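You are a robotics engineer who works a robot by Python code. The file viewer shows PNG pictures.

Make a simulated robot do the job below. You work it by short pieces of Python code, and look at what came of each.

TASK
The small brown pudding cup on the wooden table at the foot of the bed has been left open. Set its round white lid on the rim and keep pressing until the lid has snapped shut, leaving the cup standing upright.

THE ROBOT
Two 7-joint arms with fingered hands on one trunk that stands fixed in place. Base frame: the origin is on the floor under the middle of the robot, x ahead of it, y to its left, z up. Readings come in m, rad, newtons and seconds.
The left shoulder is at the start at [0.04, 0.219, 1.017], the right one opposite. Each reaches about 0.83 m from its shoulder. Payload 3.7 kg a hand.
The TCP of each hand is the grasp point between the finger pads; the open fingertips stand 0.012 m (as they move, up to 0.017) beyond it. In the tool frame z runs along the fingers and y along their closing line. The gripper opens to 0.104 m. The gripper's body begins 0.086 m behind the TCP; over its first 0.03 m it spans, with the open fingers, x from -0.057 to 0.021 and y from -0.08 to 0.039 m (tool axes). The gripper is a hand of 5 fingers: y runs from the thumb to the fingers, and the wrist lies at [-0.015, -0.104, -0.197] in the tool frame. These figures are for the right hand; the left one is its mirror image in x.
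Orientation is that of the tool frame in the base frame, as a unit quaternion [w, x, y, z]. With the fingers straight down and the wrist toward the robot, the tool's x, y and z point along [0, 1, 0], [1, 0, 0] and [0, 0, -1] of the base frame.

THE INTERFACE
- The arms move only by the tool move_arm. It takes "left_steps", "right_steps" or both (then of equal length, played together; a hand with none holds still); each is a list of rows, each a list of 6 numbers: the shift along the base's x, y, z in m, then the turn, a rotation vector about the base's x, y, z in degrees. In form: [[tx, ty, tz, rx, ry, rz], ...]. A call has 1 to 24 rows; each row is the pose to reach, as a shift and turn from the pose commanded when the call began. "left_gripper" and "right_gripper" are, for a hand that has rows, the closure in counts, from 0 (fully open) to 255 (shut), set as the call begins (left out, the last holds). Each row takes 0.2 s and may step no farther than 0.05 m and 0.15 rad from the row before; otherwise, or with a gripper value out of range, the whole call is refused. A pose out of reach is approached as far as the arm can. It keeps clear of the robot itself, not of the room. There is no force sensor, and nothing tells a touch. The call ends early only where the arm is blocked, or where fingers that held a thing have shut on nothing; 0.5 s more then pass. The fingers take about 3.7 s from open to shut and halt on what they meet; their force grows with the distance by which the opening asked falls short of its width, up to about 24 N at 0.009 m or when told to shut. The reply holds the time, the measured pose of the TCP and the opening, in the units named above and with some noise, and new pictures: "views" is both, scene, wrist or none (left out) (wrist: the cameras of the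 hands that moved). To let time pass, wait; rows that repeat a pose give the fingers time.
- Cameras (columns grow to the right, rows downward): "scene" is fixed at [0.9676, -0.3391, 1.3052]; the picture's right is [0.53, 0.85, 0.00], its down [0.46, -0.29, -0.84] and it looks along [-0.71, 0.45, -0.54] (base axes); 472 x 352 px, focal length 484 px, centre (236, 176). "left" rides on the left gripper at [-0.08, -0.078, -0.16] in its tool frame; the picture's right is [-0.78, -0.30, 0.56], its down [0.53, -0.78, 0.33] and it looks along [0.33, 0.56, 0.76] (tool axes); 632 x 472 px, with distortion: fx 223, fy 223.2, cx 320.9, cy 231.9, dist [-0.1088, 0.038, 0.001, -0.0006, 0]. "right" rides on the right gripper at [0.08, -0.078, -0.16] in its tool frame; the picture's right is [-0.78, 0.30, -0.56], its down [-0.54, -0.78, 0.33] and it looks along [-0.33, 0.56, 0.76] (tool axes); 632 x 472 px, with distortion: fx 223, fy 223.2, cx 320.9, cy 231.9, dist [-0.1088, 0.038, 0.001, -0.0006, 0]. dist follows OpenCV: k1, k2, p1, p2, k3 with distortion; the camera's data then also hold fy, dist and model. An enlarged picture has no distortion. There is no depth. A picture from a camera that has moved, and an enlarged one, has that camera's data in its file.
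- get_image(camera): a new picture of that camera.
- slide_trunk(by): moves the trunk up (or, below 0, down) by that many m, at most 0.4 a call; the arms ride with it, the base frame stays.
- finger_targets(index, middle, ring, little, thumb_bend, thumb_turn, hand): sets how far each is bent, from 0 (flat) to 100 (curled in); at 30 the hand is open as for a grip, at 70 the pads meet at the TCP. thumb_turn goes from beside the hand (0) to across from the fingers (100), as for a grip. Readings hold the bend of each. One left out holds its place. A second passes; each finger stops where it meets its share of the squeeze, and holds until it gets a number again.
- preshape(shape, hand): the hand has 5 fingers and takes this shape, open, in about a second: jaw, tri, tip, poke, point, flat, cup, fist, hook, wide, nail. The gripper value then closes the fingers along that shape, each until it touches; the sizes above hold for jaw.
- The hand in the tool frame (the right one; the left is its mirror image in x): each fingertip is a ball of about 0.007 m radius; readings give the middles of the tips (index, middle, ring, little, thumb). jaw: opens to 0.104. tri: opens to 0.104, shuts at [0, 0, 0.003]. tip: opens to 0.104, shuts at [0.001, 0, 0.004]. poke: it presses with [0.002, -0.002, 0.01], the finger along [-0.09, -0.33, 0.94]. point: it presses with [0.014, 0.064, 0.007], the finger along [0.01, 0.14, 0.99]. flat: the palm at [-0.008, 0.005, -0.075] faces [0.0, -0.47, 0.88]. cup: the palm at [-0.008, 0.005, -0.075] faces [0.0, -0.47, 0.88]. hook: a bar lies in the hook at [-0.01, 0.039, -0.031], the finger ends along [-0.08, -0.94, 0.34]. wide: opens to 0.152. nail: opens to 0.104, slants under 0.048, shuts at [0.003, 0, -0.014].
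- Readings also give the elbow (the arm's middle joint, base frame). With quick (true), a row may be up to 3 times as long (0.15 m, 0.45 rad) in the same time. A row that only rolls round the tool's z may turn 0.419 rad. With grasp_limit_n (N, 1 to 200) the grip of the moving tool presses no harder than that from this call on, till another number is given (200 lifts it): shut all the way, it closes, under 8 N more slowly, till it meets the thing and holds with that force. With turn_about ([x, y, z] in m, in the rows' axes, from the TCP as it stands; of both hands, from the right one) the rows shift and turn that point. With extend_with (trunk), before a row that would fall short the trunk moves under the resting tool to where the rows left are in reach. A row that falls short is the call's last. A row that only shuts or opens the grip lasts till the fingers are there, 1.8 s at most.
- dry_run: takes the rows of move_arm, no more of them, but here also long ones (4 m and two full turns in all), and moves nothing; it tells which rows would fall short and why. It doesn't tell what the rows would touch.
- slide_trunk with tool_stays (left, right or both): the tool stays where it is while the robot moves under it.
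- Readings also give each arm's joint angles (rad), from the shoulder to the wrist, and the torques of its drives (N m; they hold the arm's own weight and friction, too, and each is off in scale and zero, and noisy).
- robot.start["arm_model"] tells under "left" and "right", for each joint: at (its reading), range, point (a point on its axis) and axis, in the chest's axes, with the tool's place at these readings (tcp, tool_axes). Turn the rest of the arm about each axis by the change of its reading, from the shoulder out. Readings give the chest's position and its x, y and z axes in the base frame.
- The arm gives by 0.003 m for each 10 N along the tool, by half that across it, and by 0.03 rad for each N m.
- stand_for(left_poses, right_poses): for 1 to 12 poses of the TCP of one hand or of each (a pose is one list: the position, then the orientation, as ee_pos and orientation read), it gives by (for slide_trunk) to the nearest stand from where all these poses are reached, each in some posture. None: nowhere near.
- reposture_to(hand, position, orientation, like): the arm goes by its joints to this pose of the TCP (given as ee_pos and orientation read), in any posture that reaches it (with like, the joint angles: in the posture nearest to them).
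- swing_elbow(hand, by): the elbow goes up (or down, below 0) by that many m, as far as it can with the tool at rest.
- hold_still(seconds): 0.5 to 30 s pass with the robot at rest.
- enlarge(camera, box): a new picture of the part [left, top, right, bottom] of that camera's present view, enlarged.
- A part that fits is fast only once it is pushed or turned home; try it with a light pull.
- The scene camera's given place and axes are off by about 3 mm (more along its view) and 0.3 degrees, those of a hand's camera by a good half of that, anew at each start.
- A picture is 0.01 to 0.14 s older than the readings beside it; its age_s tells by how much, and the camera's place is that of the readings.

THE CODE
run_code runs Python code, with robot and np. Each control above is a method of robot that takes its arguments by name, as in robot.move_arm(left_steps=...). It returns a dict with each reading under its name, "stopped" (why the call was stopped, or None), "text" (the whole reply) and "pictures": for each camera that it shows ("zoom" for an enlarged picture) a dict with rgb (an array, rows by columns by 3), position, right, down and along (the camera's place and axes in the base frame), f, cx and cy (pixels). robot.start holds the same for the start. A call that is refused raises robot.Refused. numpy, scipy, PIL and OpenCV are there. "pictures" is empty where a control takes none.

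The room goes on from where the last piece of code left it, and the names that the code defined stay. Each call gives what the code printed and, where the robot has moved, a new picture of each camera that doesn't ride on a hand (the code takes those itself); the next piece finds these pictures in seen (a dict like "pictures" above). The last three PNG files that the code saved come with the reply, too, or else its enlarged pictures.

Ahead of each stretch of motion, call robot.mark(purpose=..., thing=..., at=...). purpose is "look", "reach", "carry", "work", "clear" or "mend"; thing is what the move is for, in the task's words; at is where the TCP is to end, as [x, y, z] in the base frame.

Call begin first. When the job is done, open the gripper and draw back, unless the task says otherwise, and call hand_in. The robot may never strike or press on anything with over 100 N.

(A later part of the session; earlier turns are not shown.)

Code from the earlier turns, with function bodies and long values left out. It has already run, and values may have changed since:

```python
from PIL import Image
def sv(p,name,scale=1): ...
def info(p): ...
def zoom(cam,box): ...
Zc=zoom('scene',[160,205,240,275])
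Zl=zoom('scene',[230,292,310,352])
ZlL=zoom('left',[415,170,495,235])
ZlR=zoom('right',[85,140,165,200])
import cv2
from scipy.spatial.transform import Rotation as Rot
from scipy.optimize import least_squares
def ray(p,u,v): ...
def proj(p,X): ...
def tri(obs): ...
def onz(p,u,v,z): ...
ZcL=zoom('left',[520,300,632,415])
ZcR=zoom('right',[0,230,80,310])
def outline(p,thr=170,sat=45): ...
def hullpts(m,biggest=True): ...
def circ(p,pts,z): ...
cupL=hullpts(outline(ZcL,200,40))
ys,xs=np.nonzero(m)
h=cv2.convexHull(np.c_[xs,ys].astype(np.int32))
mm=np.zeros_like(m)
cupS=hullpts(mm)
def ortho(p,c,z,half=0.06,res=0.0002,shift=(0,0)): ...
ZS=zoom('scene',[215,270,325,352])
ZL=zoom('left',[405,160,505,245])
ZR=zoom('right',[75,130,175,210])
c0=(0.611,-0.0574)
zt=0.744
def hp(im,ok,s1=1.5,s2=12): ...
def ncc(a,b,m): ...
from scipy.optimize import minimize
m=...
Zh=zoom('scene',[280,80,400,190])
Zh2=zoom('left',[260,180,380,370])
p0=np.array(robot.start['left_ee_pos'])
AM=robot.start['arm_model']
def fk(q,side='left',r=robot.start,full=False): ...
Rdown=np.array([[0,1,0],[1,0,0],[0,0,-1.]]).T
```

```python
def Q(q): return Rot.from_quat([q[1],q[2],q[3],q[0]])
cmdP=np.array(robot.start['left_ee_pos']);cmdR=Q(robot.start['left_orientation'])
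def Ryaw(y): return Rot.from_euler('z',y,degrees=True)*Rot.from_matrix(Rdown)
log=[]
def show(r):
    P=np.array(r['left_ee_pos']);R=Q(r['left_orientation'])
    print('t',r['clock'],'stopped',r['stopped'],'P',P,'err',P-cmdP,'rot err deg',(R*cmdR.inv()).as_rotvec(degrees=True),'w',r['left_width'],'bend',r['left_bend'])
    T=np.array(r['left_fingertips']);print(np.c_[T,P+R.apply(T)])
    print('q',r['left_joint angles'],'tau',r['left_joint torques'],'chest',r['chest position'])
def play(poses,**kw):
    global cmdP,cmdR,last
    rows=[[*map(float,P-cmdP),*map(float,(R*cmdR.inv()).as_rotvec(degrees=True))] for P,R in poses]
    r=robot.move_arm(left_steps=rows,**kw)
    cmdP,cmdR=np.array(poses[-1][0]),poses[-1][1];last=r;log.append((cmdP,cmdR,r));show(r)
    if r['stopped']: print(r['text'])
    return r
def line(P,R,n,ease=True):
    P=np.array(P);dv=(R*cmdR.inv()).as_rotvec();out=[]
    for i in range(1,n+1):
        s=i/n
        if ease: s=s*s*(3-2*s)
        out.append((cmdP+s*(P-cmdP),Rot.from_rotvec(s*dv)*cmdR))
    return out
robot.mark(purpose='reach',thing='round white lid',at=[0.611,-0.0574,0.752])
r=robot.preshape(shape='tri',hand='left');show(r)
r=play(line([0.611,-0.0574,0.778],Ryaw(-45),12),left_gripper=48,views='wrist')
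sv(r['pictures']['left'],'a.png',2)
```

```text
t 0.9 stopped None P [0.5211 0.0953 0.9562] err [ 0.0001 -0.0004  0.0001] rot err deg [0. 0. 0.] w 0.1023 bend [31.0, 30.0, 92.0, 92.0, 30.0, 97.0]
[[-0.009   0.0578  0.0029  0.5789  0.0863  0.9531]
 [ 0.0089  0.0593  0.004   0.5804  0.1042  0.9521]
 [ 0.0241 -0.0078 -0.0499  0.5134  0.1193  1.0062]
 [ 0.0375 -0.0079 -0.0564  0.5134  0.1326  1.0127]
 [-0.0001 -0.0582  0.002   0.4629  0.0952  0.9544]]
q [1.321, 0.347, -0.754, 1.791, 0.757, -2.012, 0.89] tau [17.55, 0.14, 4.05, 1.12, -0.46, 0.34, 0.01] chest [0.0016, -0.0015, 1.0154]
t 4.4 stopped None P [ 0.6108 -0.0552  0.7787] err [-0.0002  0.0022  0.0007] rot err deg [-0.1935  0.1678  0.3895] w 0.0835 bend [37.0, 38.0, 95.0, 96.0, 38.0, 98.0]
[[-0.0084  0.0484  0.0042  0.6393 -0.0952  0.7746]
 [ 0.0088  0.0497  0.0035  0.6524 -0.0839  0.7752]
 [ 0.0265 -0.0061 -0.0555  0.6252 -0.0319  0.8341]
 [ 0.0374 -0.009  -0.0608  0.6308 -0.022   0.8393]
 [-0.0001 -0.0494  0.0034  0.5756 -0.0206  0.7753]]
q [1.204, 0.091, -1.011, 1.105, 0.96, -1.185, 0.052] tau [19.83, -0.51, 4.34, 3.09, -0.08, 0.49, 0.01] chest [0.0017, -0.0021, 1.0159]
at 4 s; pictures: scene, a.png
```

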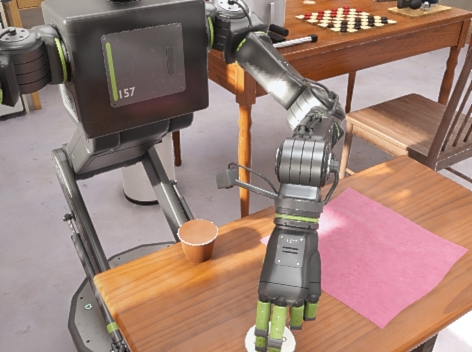

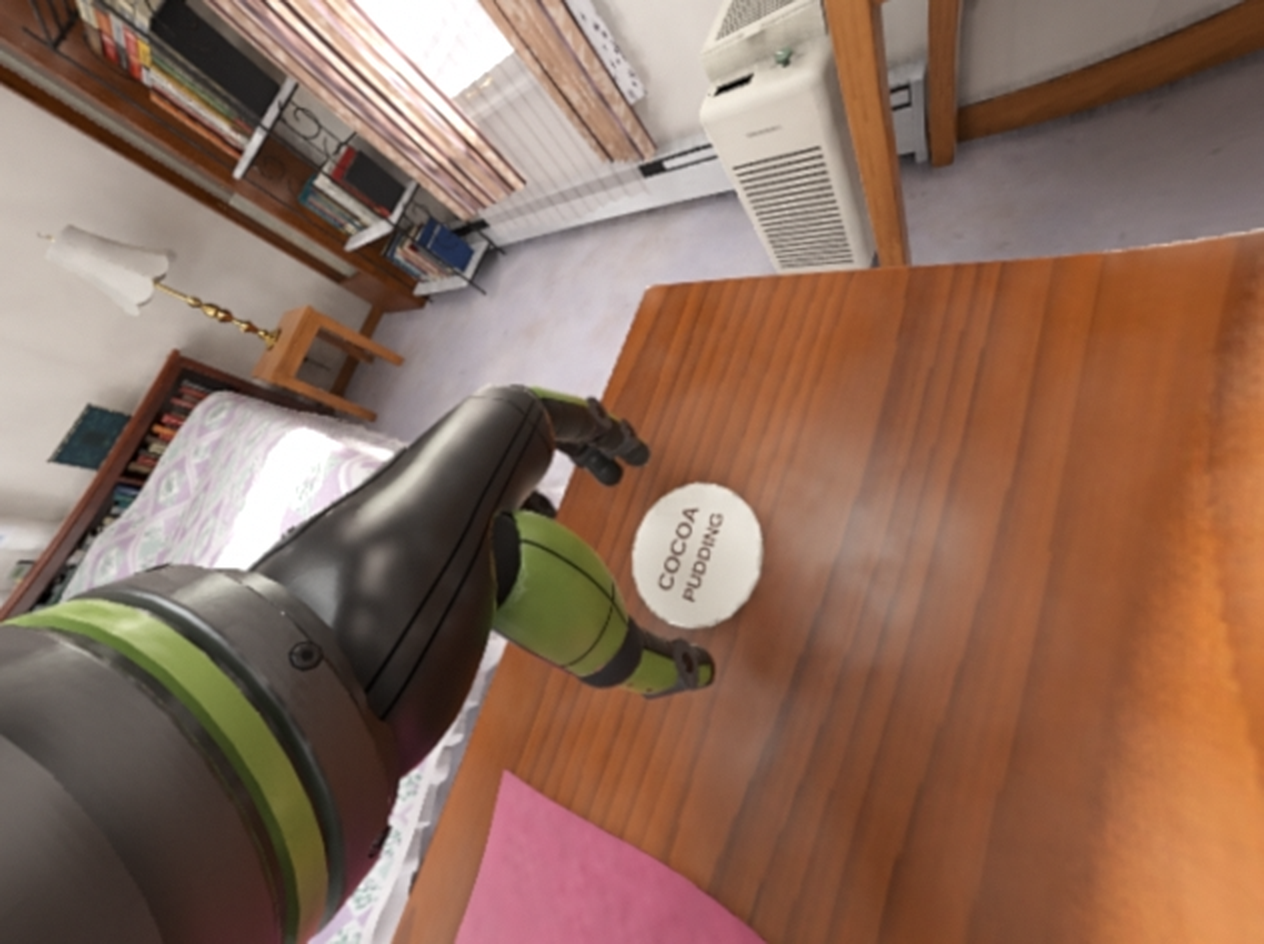

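```python
rr=robot.enlarge(camera='left',box=[275,205,425,355]);Z1=rr['pictures']['zoom'];print(rr.keys());print(info(Z1))
sv(Z1,'a.png',2)
Z1b=zoom('left',[300,235,400,320])
for z in (0.740,0.742,0.744,0.746):
    print(z,circ(Z1b,hullpts(outline(Z1b,140)),z)[0],circ(ZlL,hullpts(outline(ZlL,140)),z)[0],circ(ZlR,hullpts(outline(ZlR,140)),z)[0])
P=np.array(last['left_ee_pos']);R=Q(last['left_orientation']);T=P+R.apply(np.array(last['left_fingertips']))
print(proj(Z1,T)*2)
ZR1=zoom('right',[70,115,175,205]);sv(ZR1,'b.png',2);print(proj(ZR1,T)*2)
```

```text
dict_keys(['stopped', 'text', '3.01 times; it has an f, cx and cy of its own', 'pictures'])
{'position': array([ 0.4988, -0.056 ,  0.9395]), 'right': array([-0.7588, -0.3438, -0.5532]), 'down': array([-0.1771,  0.9262, -0.3325]), 'along': array([ 0.6267, -0.1544, -0.7638]), 'f': 671.6, 'cx': 222.2, 'cy': 83.2, 'age_s': 0.036}
0.74 [ 0.6116 -0.0579  0.0363] [ 0.6124 -0.058   0.0361] [ 0.6115 -0.0559  0.0361]
0.742 [ 0.6104 -0.0579  0.036 ] [ 0.6115 -0.0576  0.0359] [ 0.6107 -0.0568  0.0359]
0.744 [ 0.6093 -0.0579  0.0356] [ 0.6106 -0.0572  0.0357] [ 0.6098 -0.0578  0.0358]
0.746 [ 0.6082 -0.0579  0.0352] [ 0.6097 -0.0568  0.0355] [ 0.6089 -0.0587  0.0356]
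[[432.5503 127.7552]
 [349.0138 176.2292]
 [ 49.0823 467.9113]
 [-47.9229 527.2403]
 [607.638  756.4624]]
[[985.0432 504.7751]
 [972.6507 420.5569]
 [448.5369  45.6541]
 [397.6958 -48.5172]
 [173.0744 434.647 ]]
at 4 s; pictures: a.png, b.png
```

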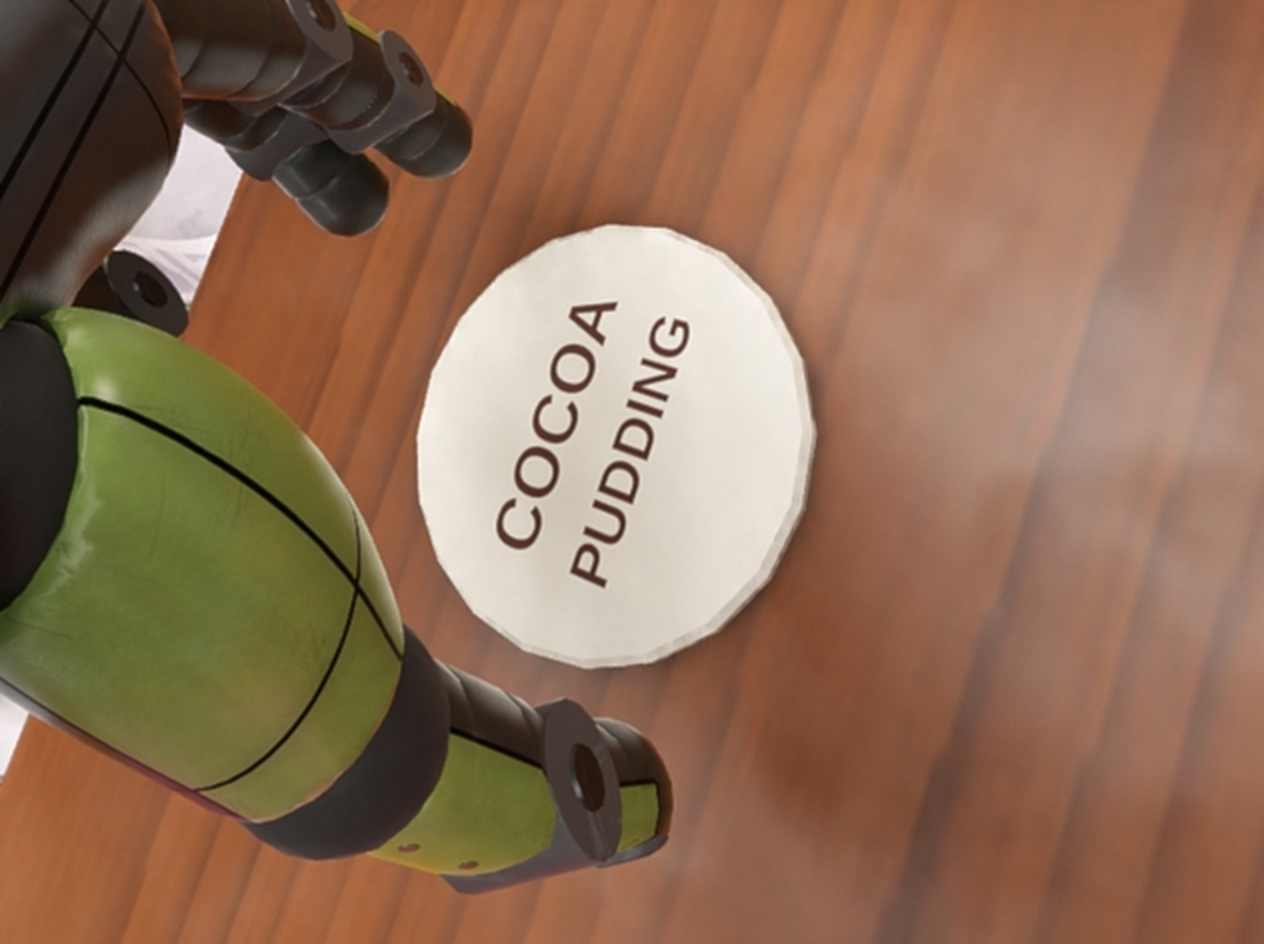

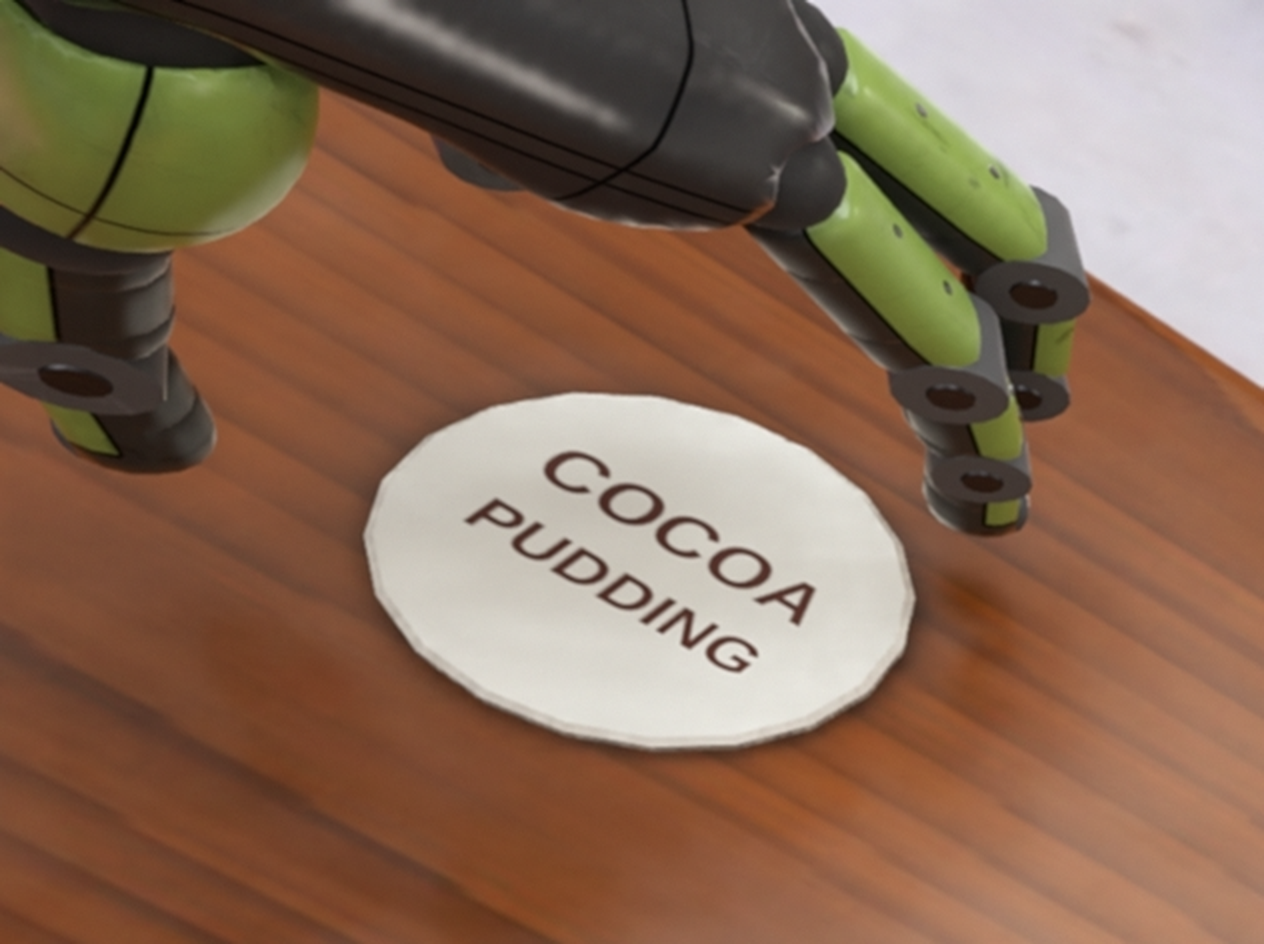

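```python
r=play(line([0.6105,-0.0598,0.7503],Ryaw(-45),5))
def look():
    Z=zoom('left',[275,205,425,355]);sv(Z,'a.png',2);return Z
Z2=look()
ZR2=zoom('right',[70,115,175,205]);sv(ZR2,'b.png',2)
```

```text
t 5.9 stopped None P [ 0.6087 -0.058   0.7521] err [-0.0018  0.0018  0.0018] rot err deg [-0.1497  0.062   0.3895] w 0.0836 bend [37.0, 37.0, 95.0, 96.0, 38.0, 98.0]
[[-0.0084  0.0484  0.0042  0.6373 -0.098   0.748 ]
 [ 0.0088  0.0497  0.0035  0.6503 -0.0866  0.7486]
 [ 0.0265 -0.0061 -0.0555  0.623  -0.0347  0.8075]
 [ 0.036  -0.0092 -0.061   0.6275 -0.0258  0.813 ]
 [-0.0001 -0.0494  0.0034  0.5735 -0.0234  0.7486]]
q [1.159, 0.087, -1.025, 1.096, 0.934, -1.138, 0.047] tau [17.64, -0.67, 3.49, 2.99, -0.06, 0.32, 0.04] chest [0.0015, -0.002, 1.0159]
at 6 s; pictures: scene, a.png, b.png
```

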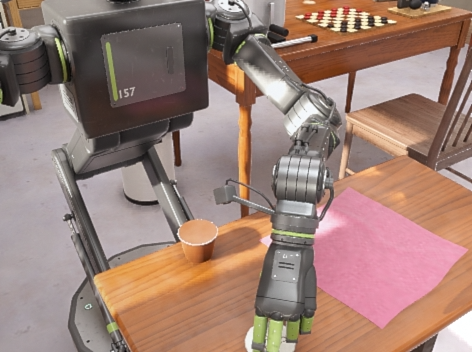

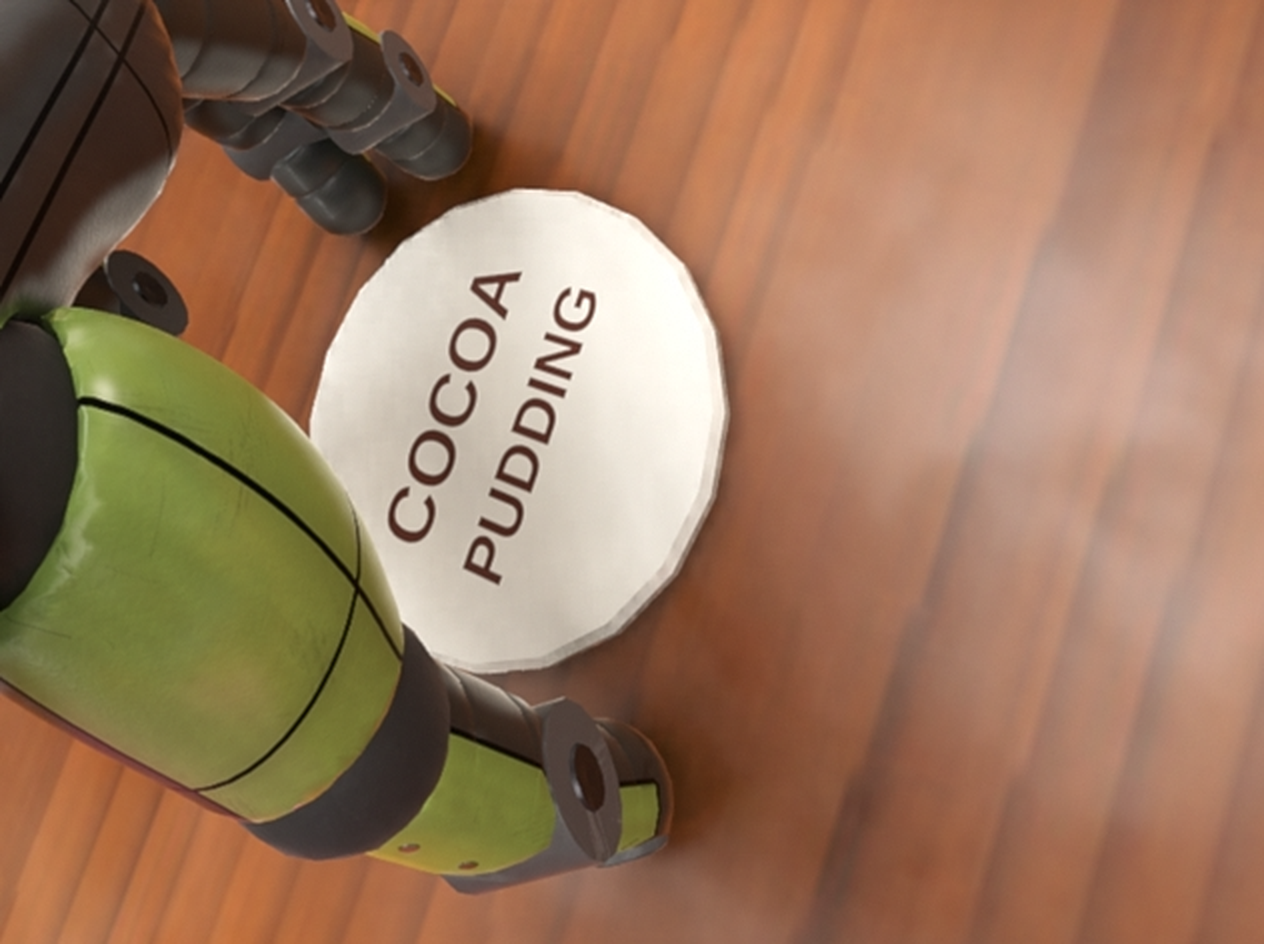

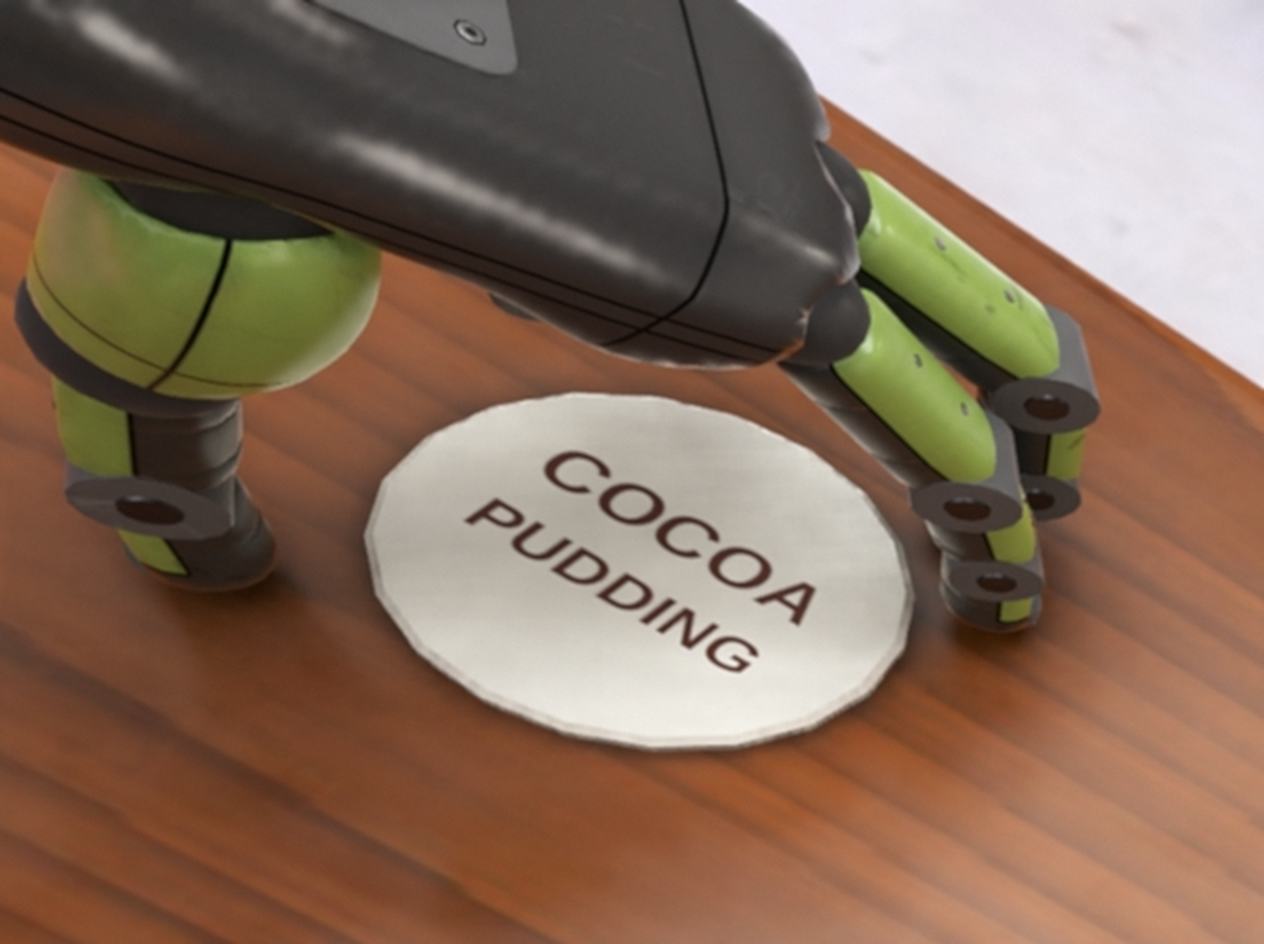

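```python
Pg=np.array([0.612,-0.0605,0.7492])
r=play(line(Pg,Ryaw(-45),1)+[(Pg,Ryaw(-45))],left_gripper=255,grasp_limit_n=6)
Z3=look()
ZR3=zoom('right',[70,115,175,205]);sv(ZR3,'b.png',2)
```

```text
t 6.8 stopped None P [ 0.6104 -0.0592  0.752 ] err [-0.0016  0.0013  0.0028] rot err deg [-0.3176 -0.1315  0.2838] w 0.066 bend [45.0, 43.0, 95.0, 96.0, 45.0, 99.0]
[[-0.0091  0.0389  0.0036  0.6316 -0.0931  0.7486]
 [ 0.0087  0.042   0.0028  0.6464 -0.0826  0.7494]
 [ 0.0265 -0.0061 -0.0555  0.6246 -0.0358  0.8074]
 [ 0.036  -0.0092 -0.061   0.6291 -0.0268  0.8129]
 [-0.0005 -0.0413  0.0023  0.5807 -0.0305  0.7495]]
q [1.161, 0.08, -1.023, 1.08, 0.935, -1.131, 0.038] tau [17.29, -0.43, 3.03, 2.08, -0.12, -0.06, -0.02] chest [0.0012, -0.001, 1.0166]
at 7 s; pictures: scene, a.png, b.png
```

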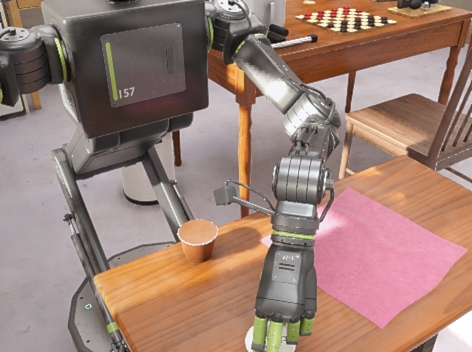

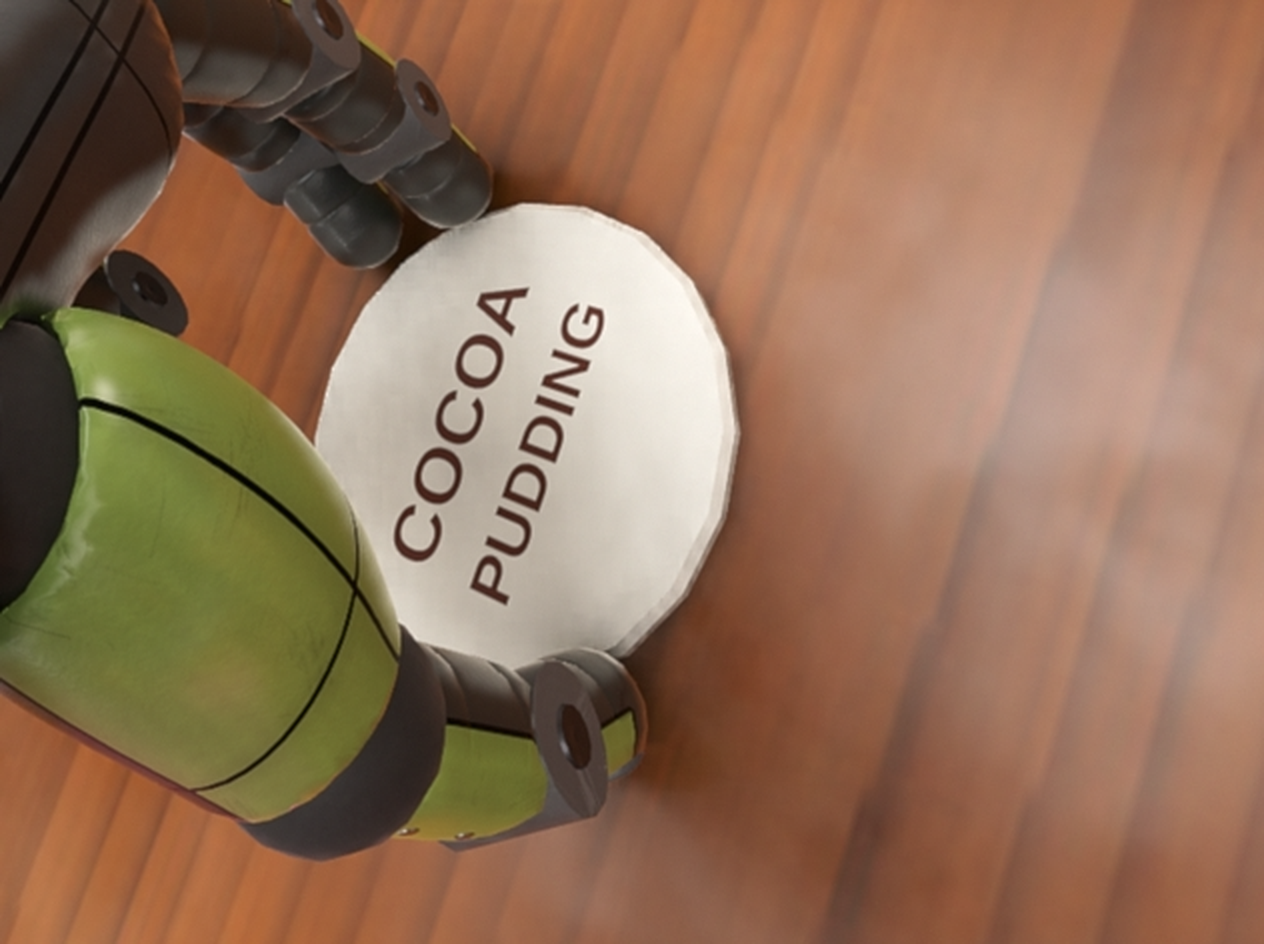

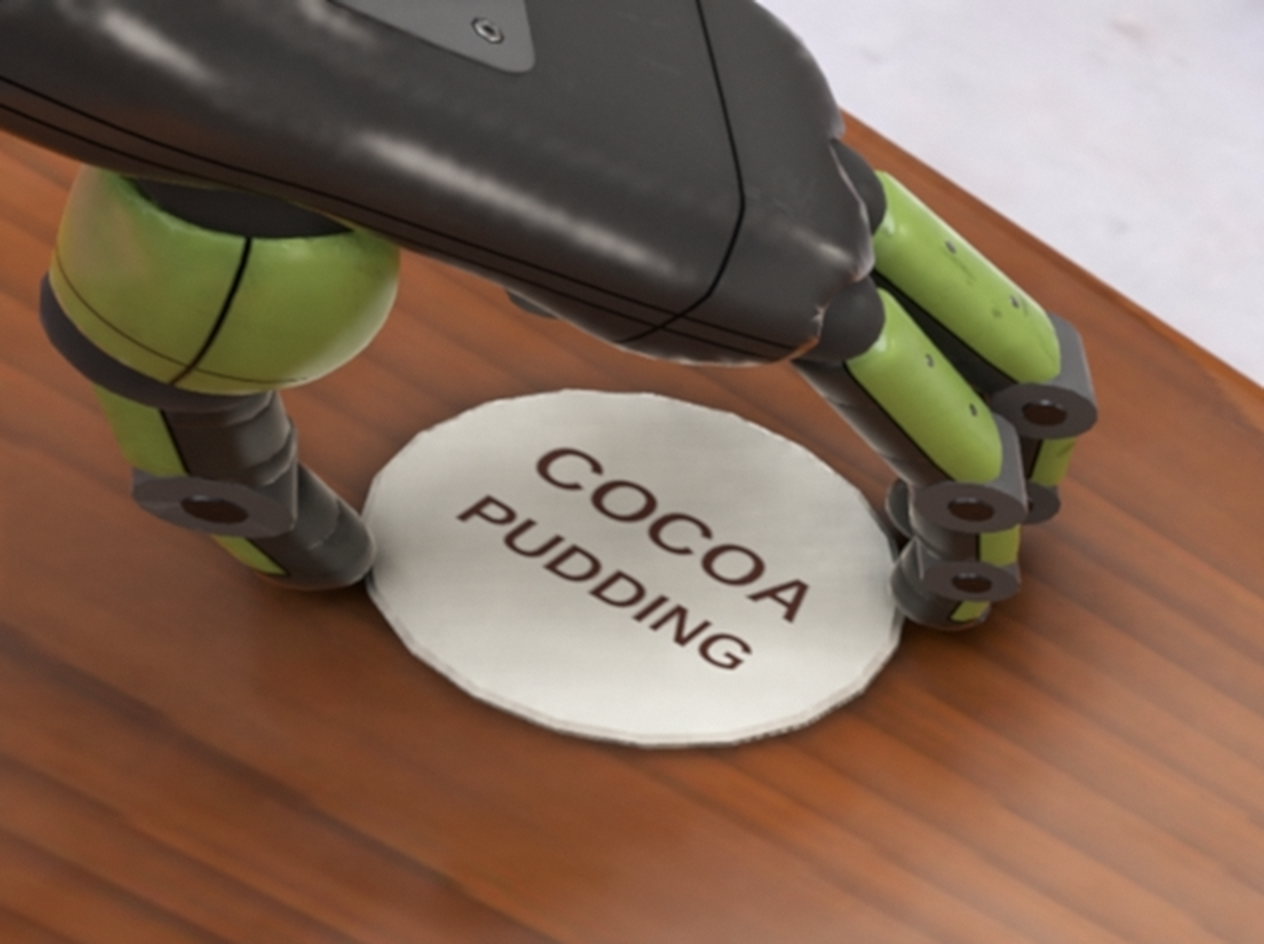

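```python
Z4=zoom('left',[285,210,345,260]);sv(Z4,'a.png',2)
ZS4=zoom('scene',[235,300,305,352]);sv(ZS4,'b.png',2)
print(robot.dry_run(left_steps=[[0,0,0,0,0,0]])['text'])
```

```text
every row is in reach
left fingertips at the last pose, as now bent (base frame): [[0.632, -0.092, 0.746], [0.647, -0.082, 0.746], [0.623, -0.036, 0.805], [0.63, -0.026, 0.811], [0.581, -0.03, 0.747]]
at 7 s; pictures: scene, a.png, b.png
```

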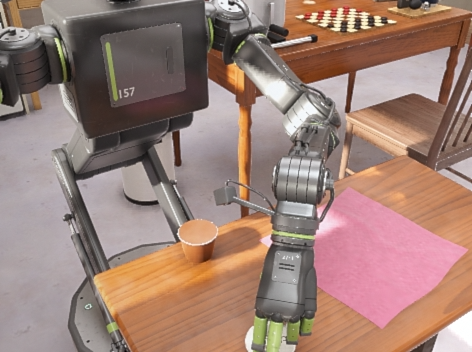

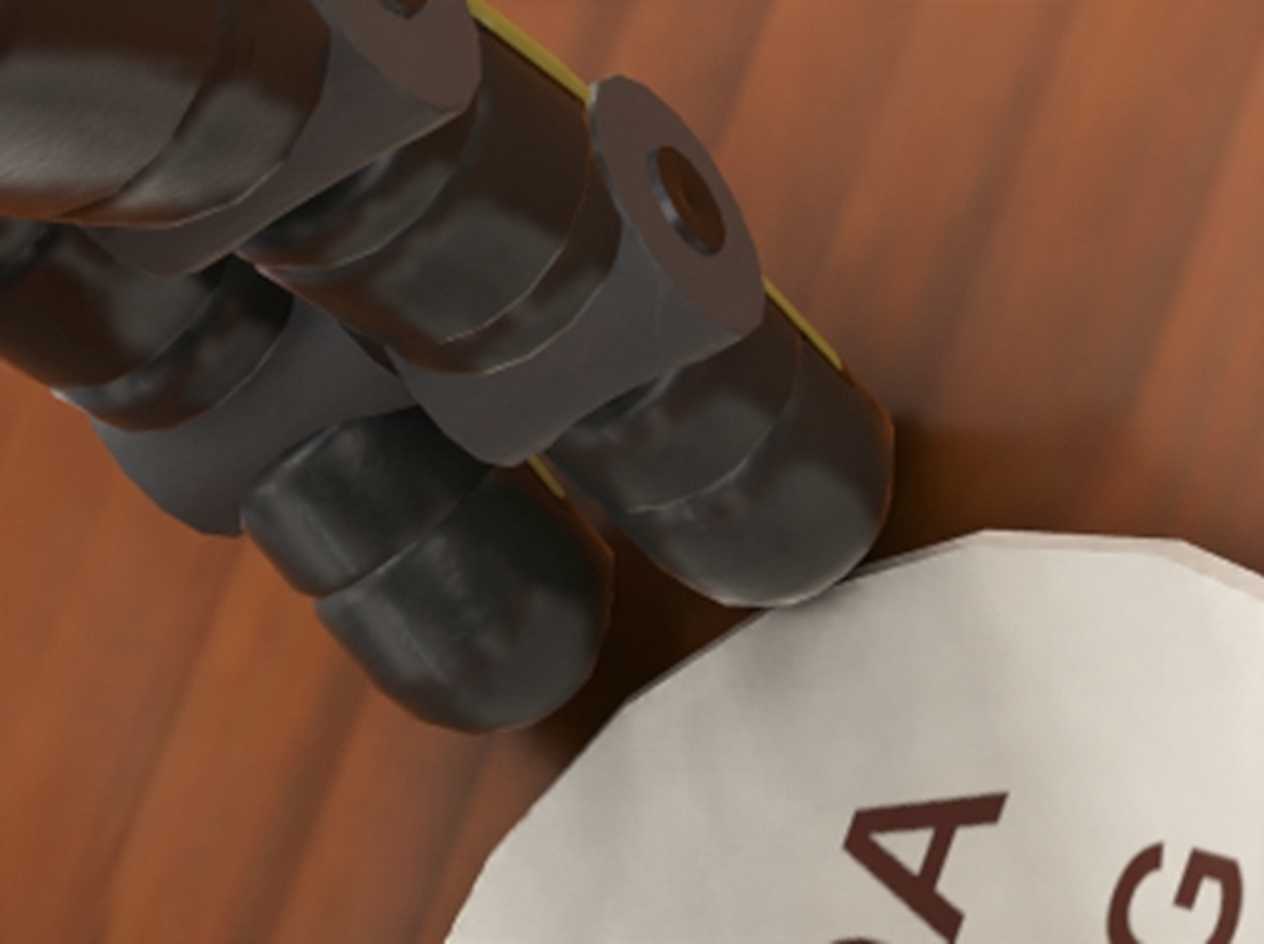

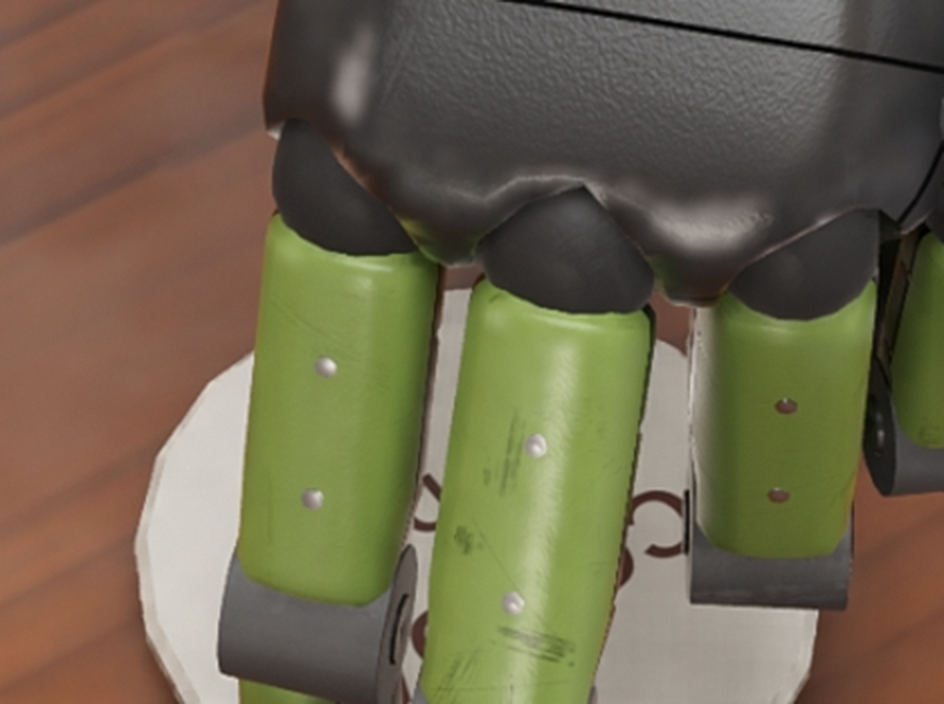

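```python
robot.mark(purpose='carry',thing='round white lid',at=[0.392,-0.052,0.805])
r=play([(Pg+[0,0,d],Ryaw(-45)) for d in (0.001,0.0018,0.0022)])
Z4=zoom('left',[285,210,345,260]);sv(Z4,'b.png',2);Z3=look()
```

```text
t 7.9 stopped None P [ 0.6097 -0.0591  0.753 ] err [-0.0023  0.0014  0.0016] rot err deg [-0.0877  0.2117  0.2838] w 0.0556 bend [48.0, 48.0, 98.0, 99.0, 49.0, 100.0]
[[-0.0093  0.036   0.0041  0.6287 -0.091   0.7489]
 [ 0.0079  0.0357  0.0041  0.6406 -0.0786  0.7488]
 [ 0.025  -0.0067 -0.0589  0.6227 -0.0365  0.8118]
 [ 0.0363 -0.0083 -0.0646  0.6296 -0.0274  0.8175]
 [-0.0001 -0.0334  0.0029  0.5859 -0.0357  0.7502]]
q [1.166, 0.079, -1.021, 1.079, 0.939, -1.14, 0.04] tau [18.15, -0.86, 3.37, 2.31, -0.1, 0.19, -0.03] chest [0.0014, -0.001, 1.0166]
at 8 s; pictures: scene, b.png, a.png
```

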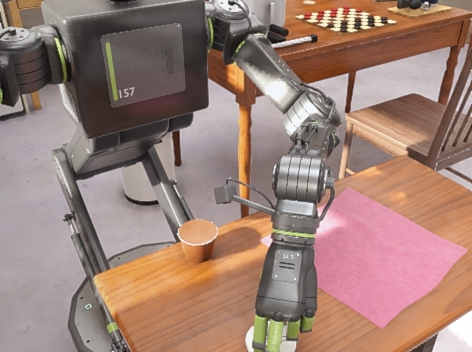

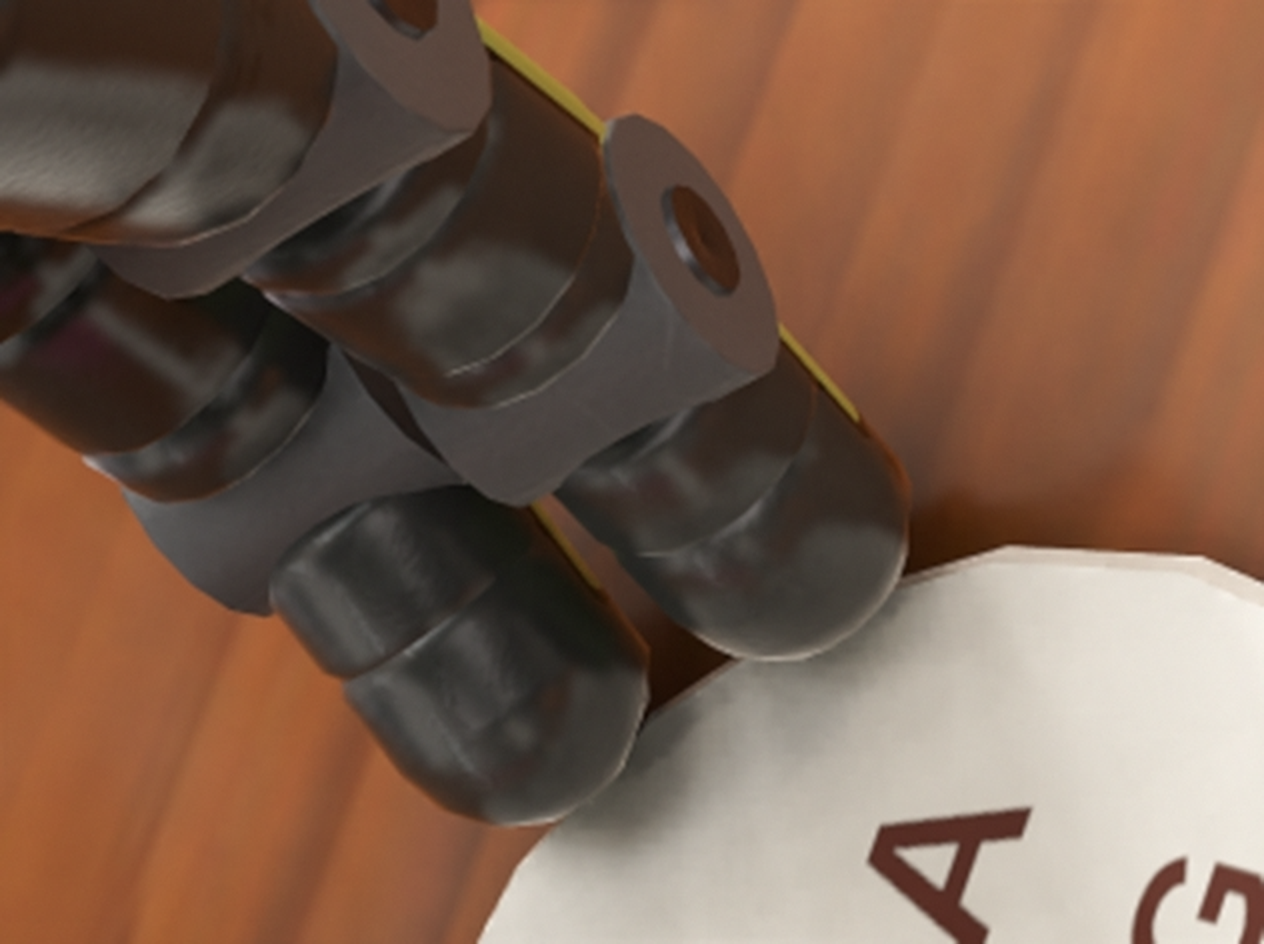

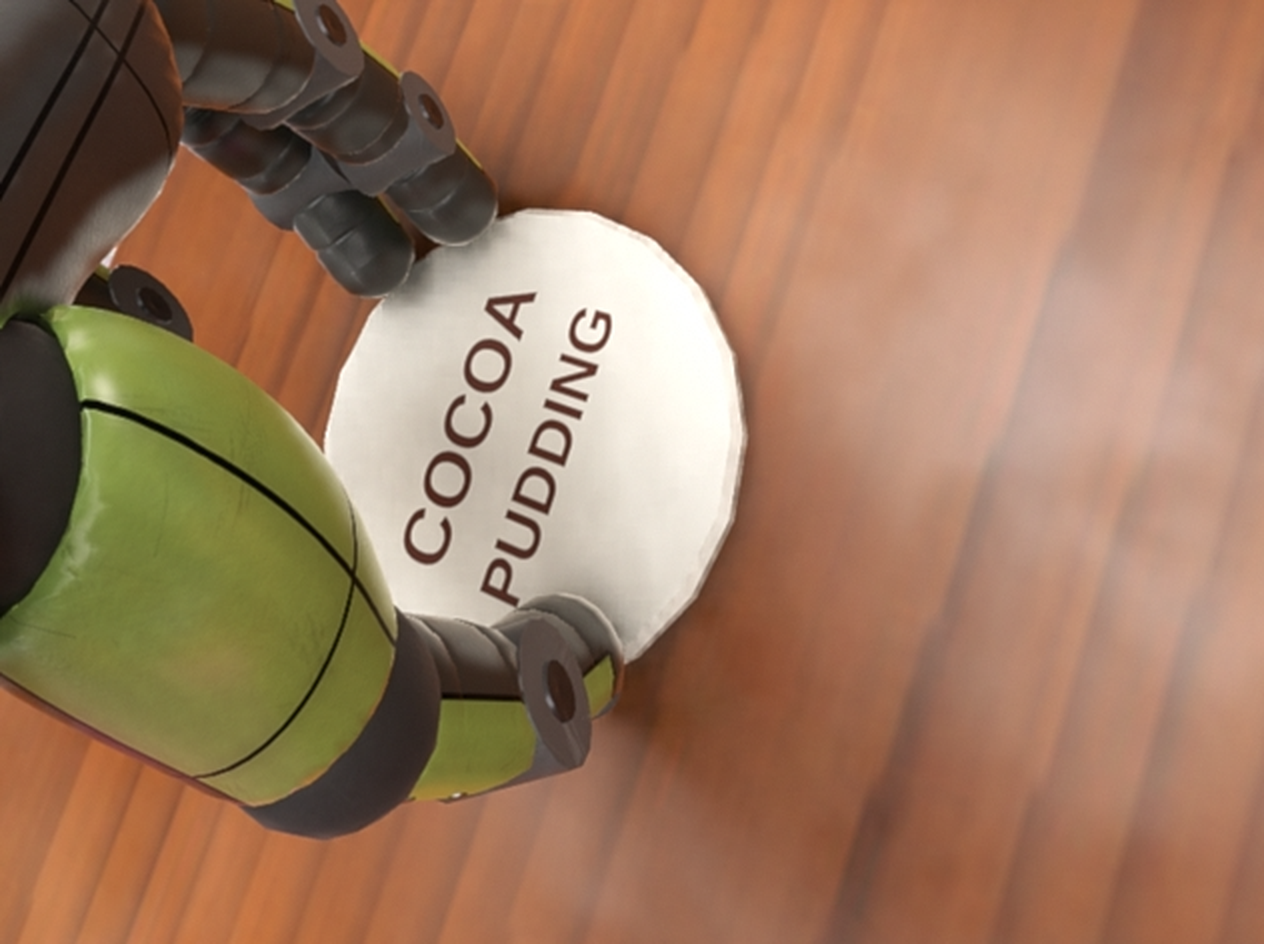

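```python
ZR5=zoom('right',[85,140,125,180]);sv(ZR5,'a.png',2)
ZR6=zoom('right',[130,150,170,190]);sv(ZR6,'b.png',2)
Z5=zoom('left',[315,290,365,345]);sv(Z5,'c.png',2)
print(robot.dry_run(left_steps=[[0,0,0,0,0,0]])['text'])
for z in (0.738,0.740,0.742):
    print(z,circ(Z3,hullpts(outline(Z3,140)),z)[0],circ(Z2,hullpts(outline(Z2,140)),z)[0])
```

```text
every row is in reach
left fingertips at the last pose, as now bent (base frame): [[0.63, -0.09, 0.748], [0.642, -0.078, 0.748], [0.623, -0.036, 0.812], [0.63, -0.027, 0.817], [0.586, -0.034, 0.749]]
0.738 [ 0.6122 -0.058   0.035 ] [ 0.6134 -0.0573  0.0364]
0.74 [ 0.6109 -0.058   0.0346] [ 0.612  -0.0573  0.036 ]
0.742 [ 0.6097 -0.058   0.0342] [ 0.6107 -0.0574  0.0356]
at 8 s; pictures: scene, a.png, b.png, c.png
```

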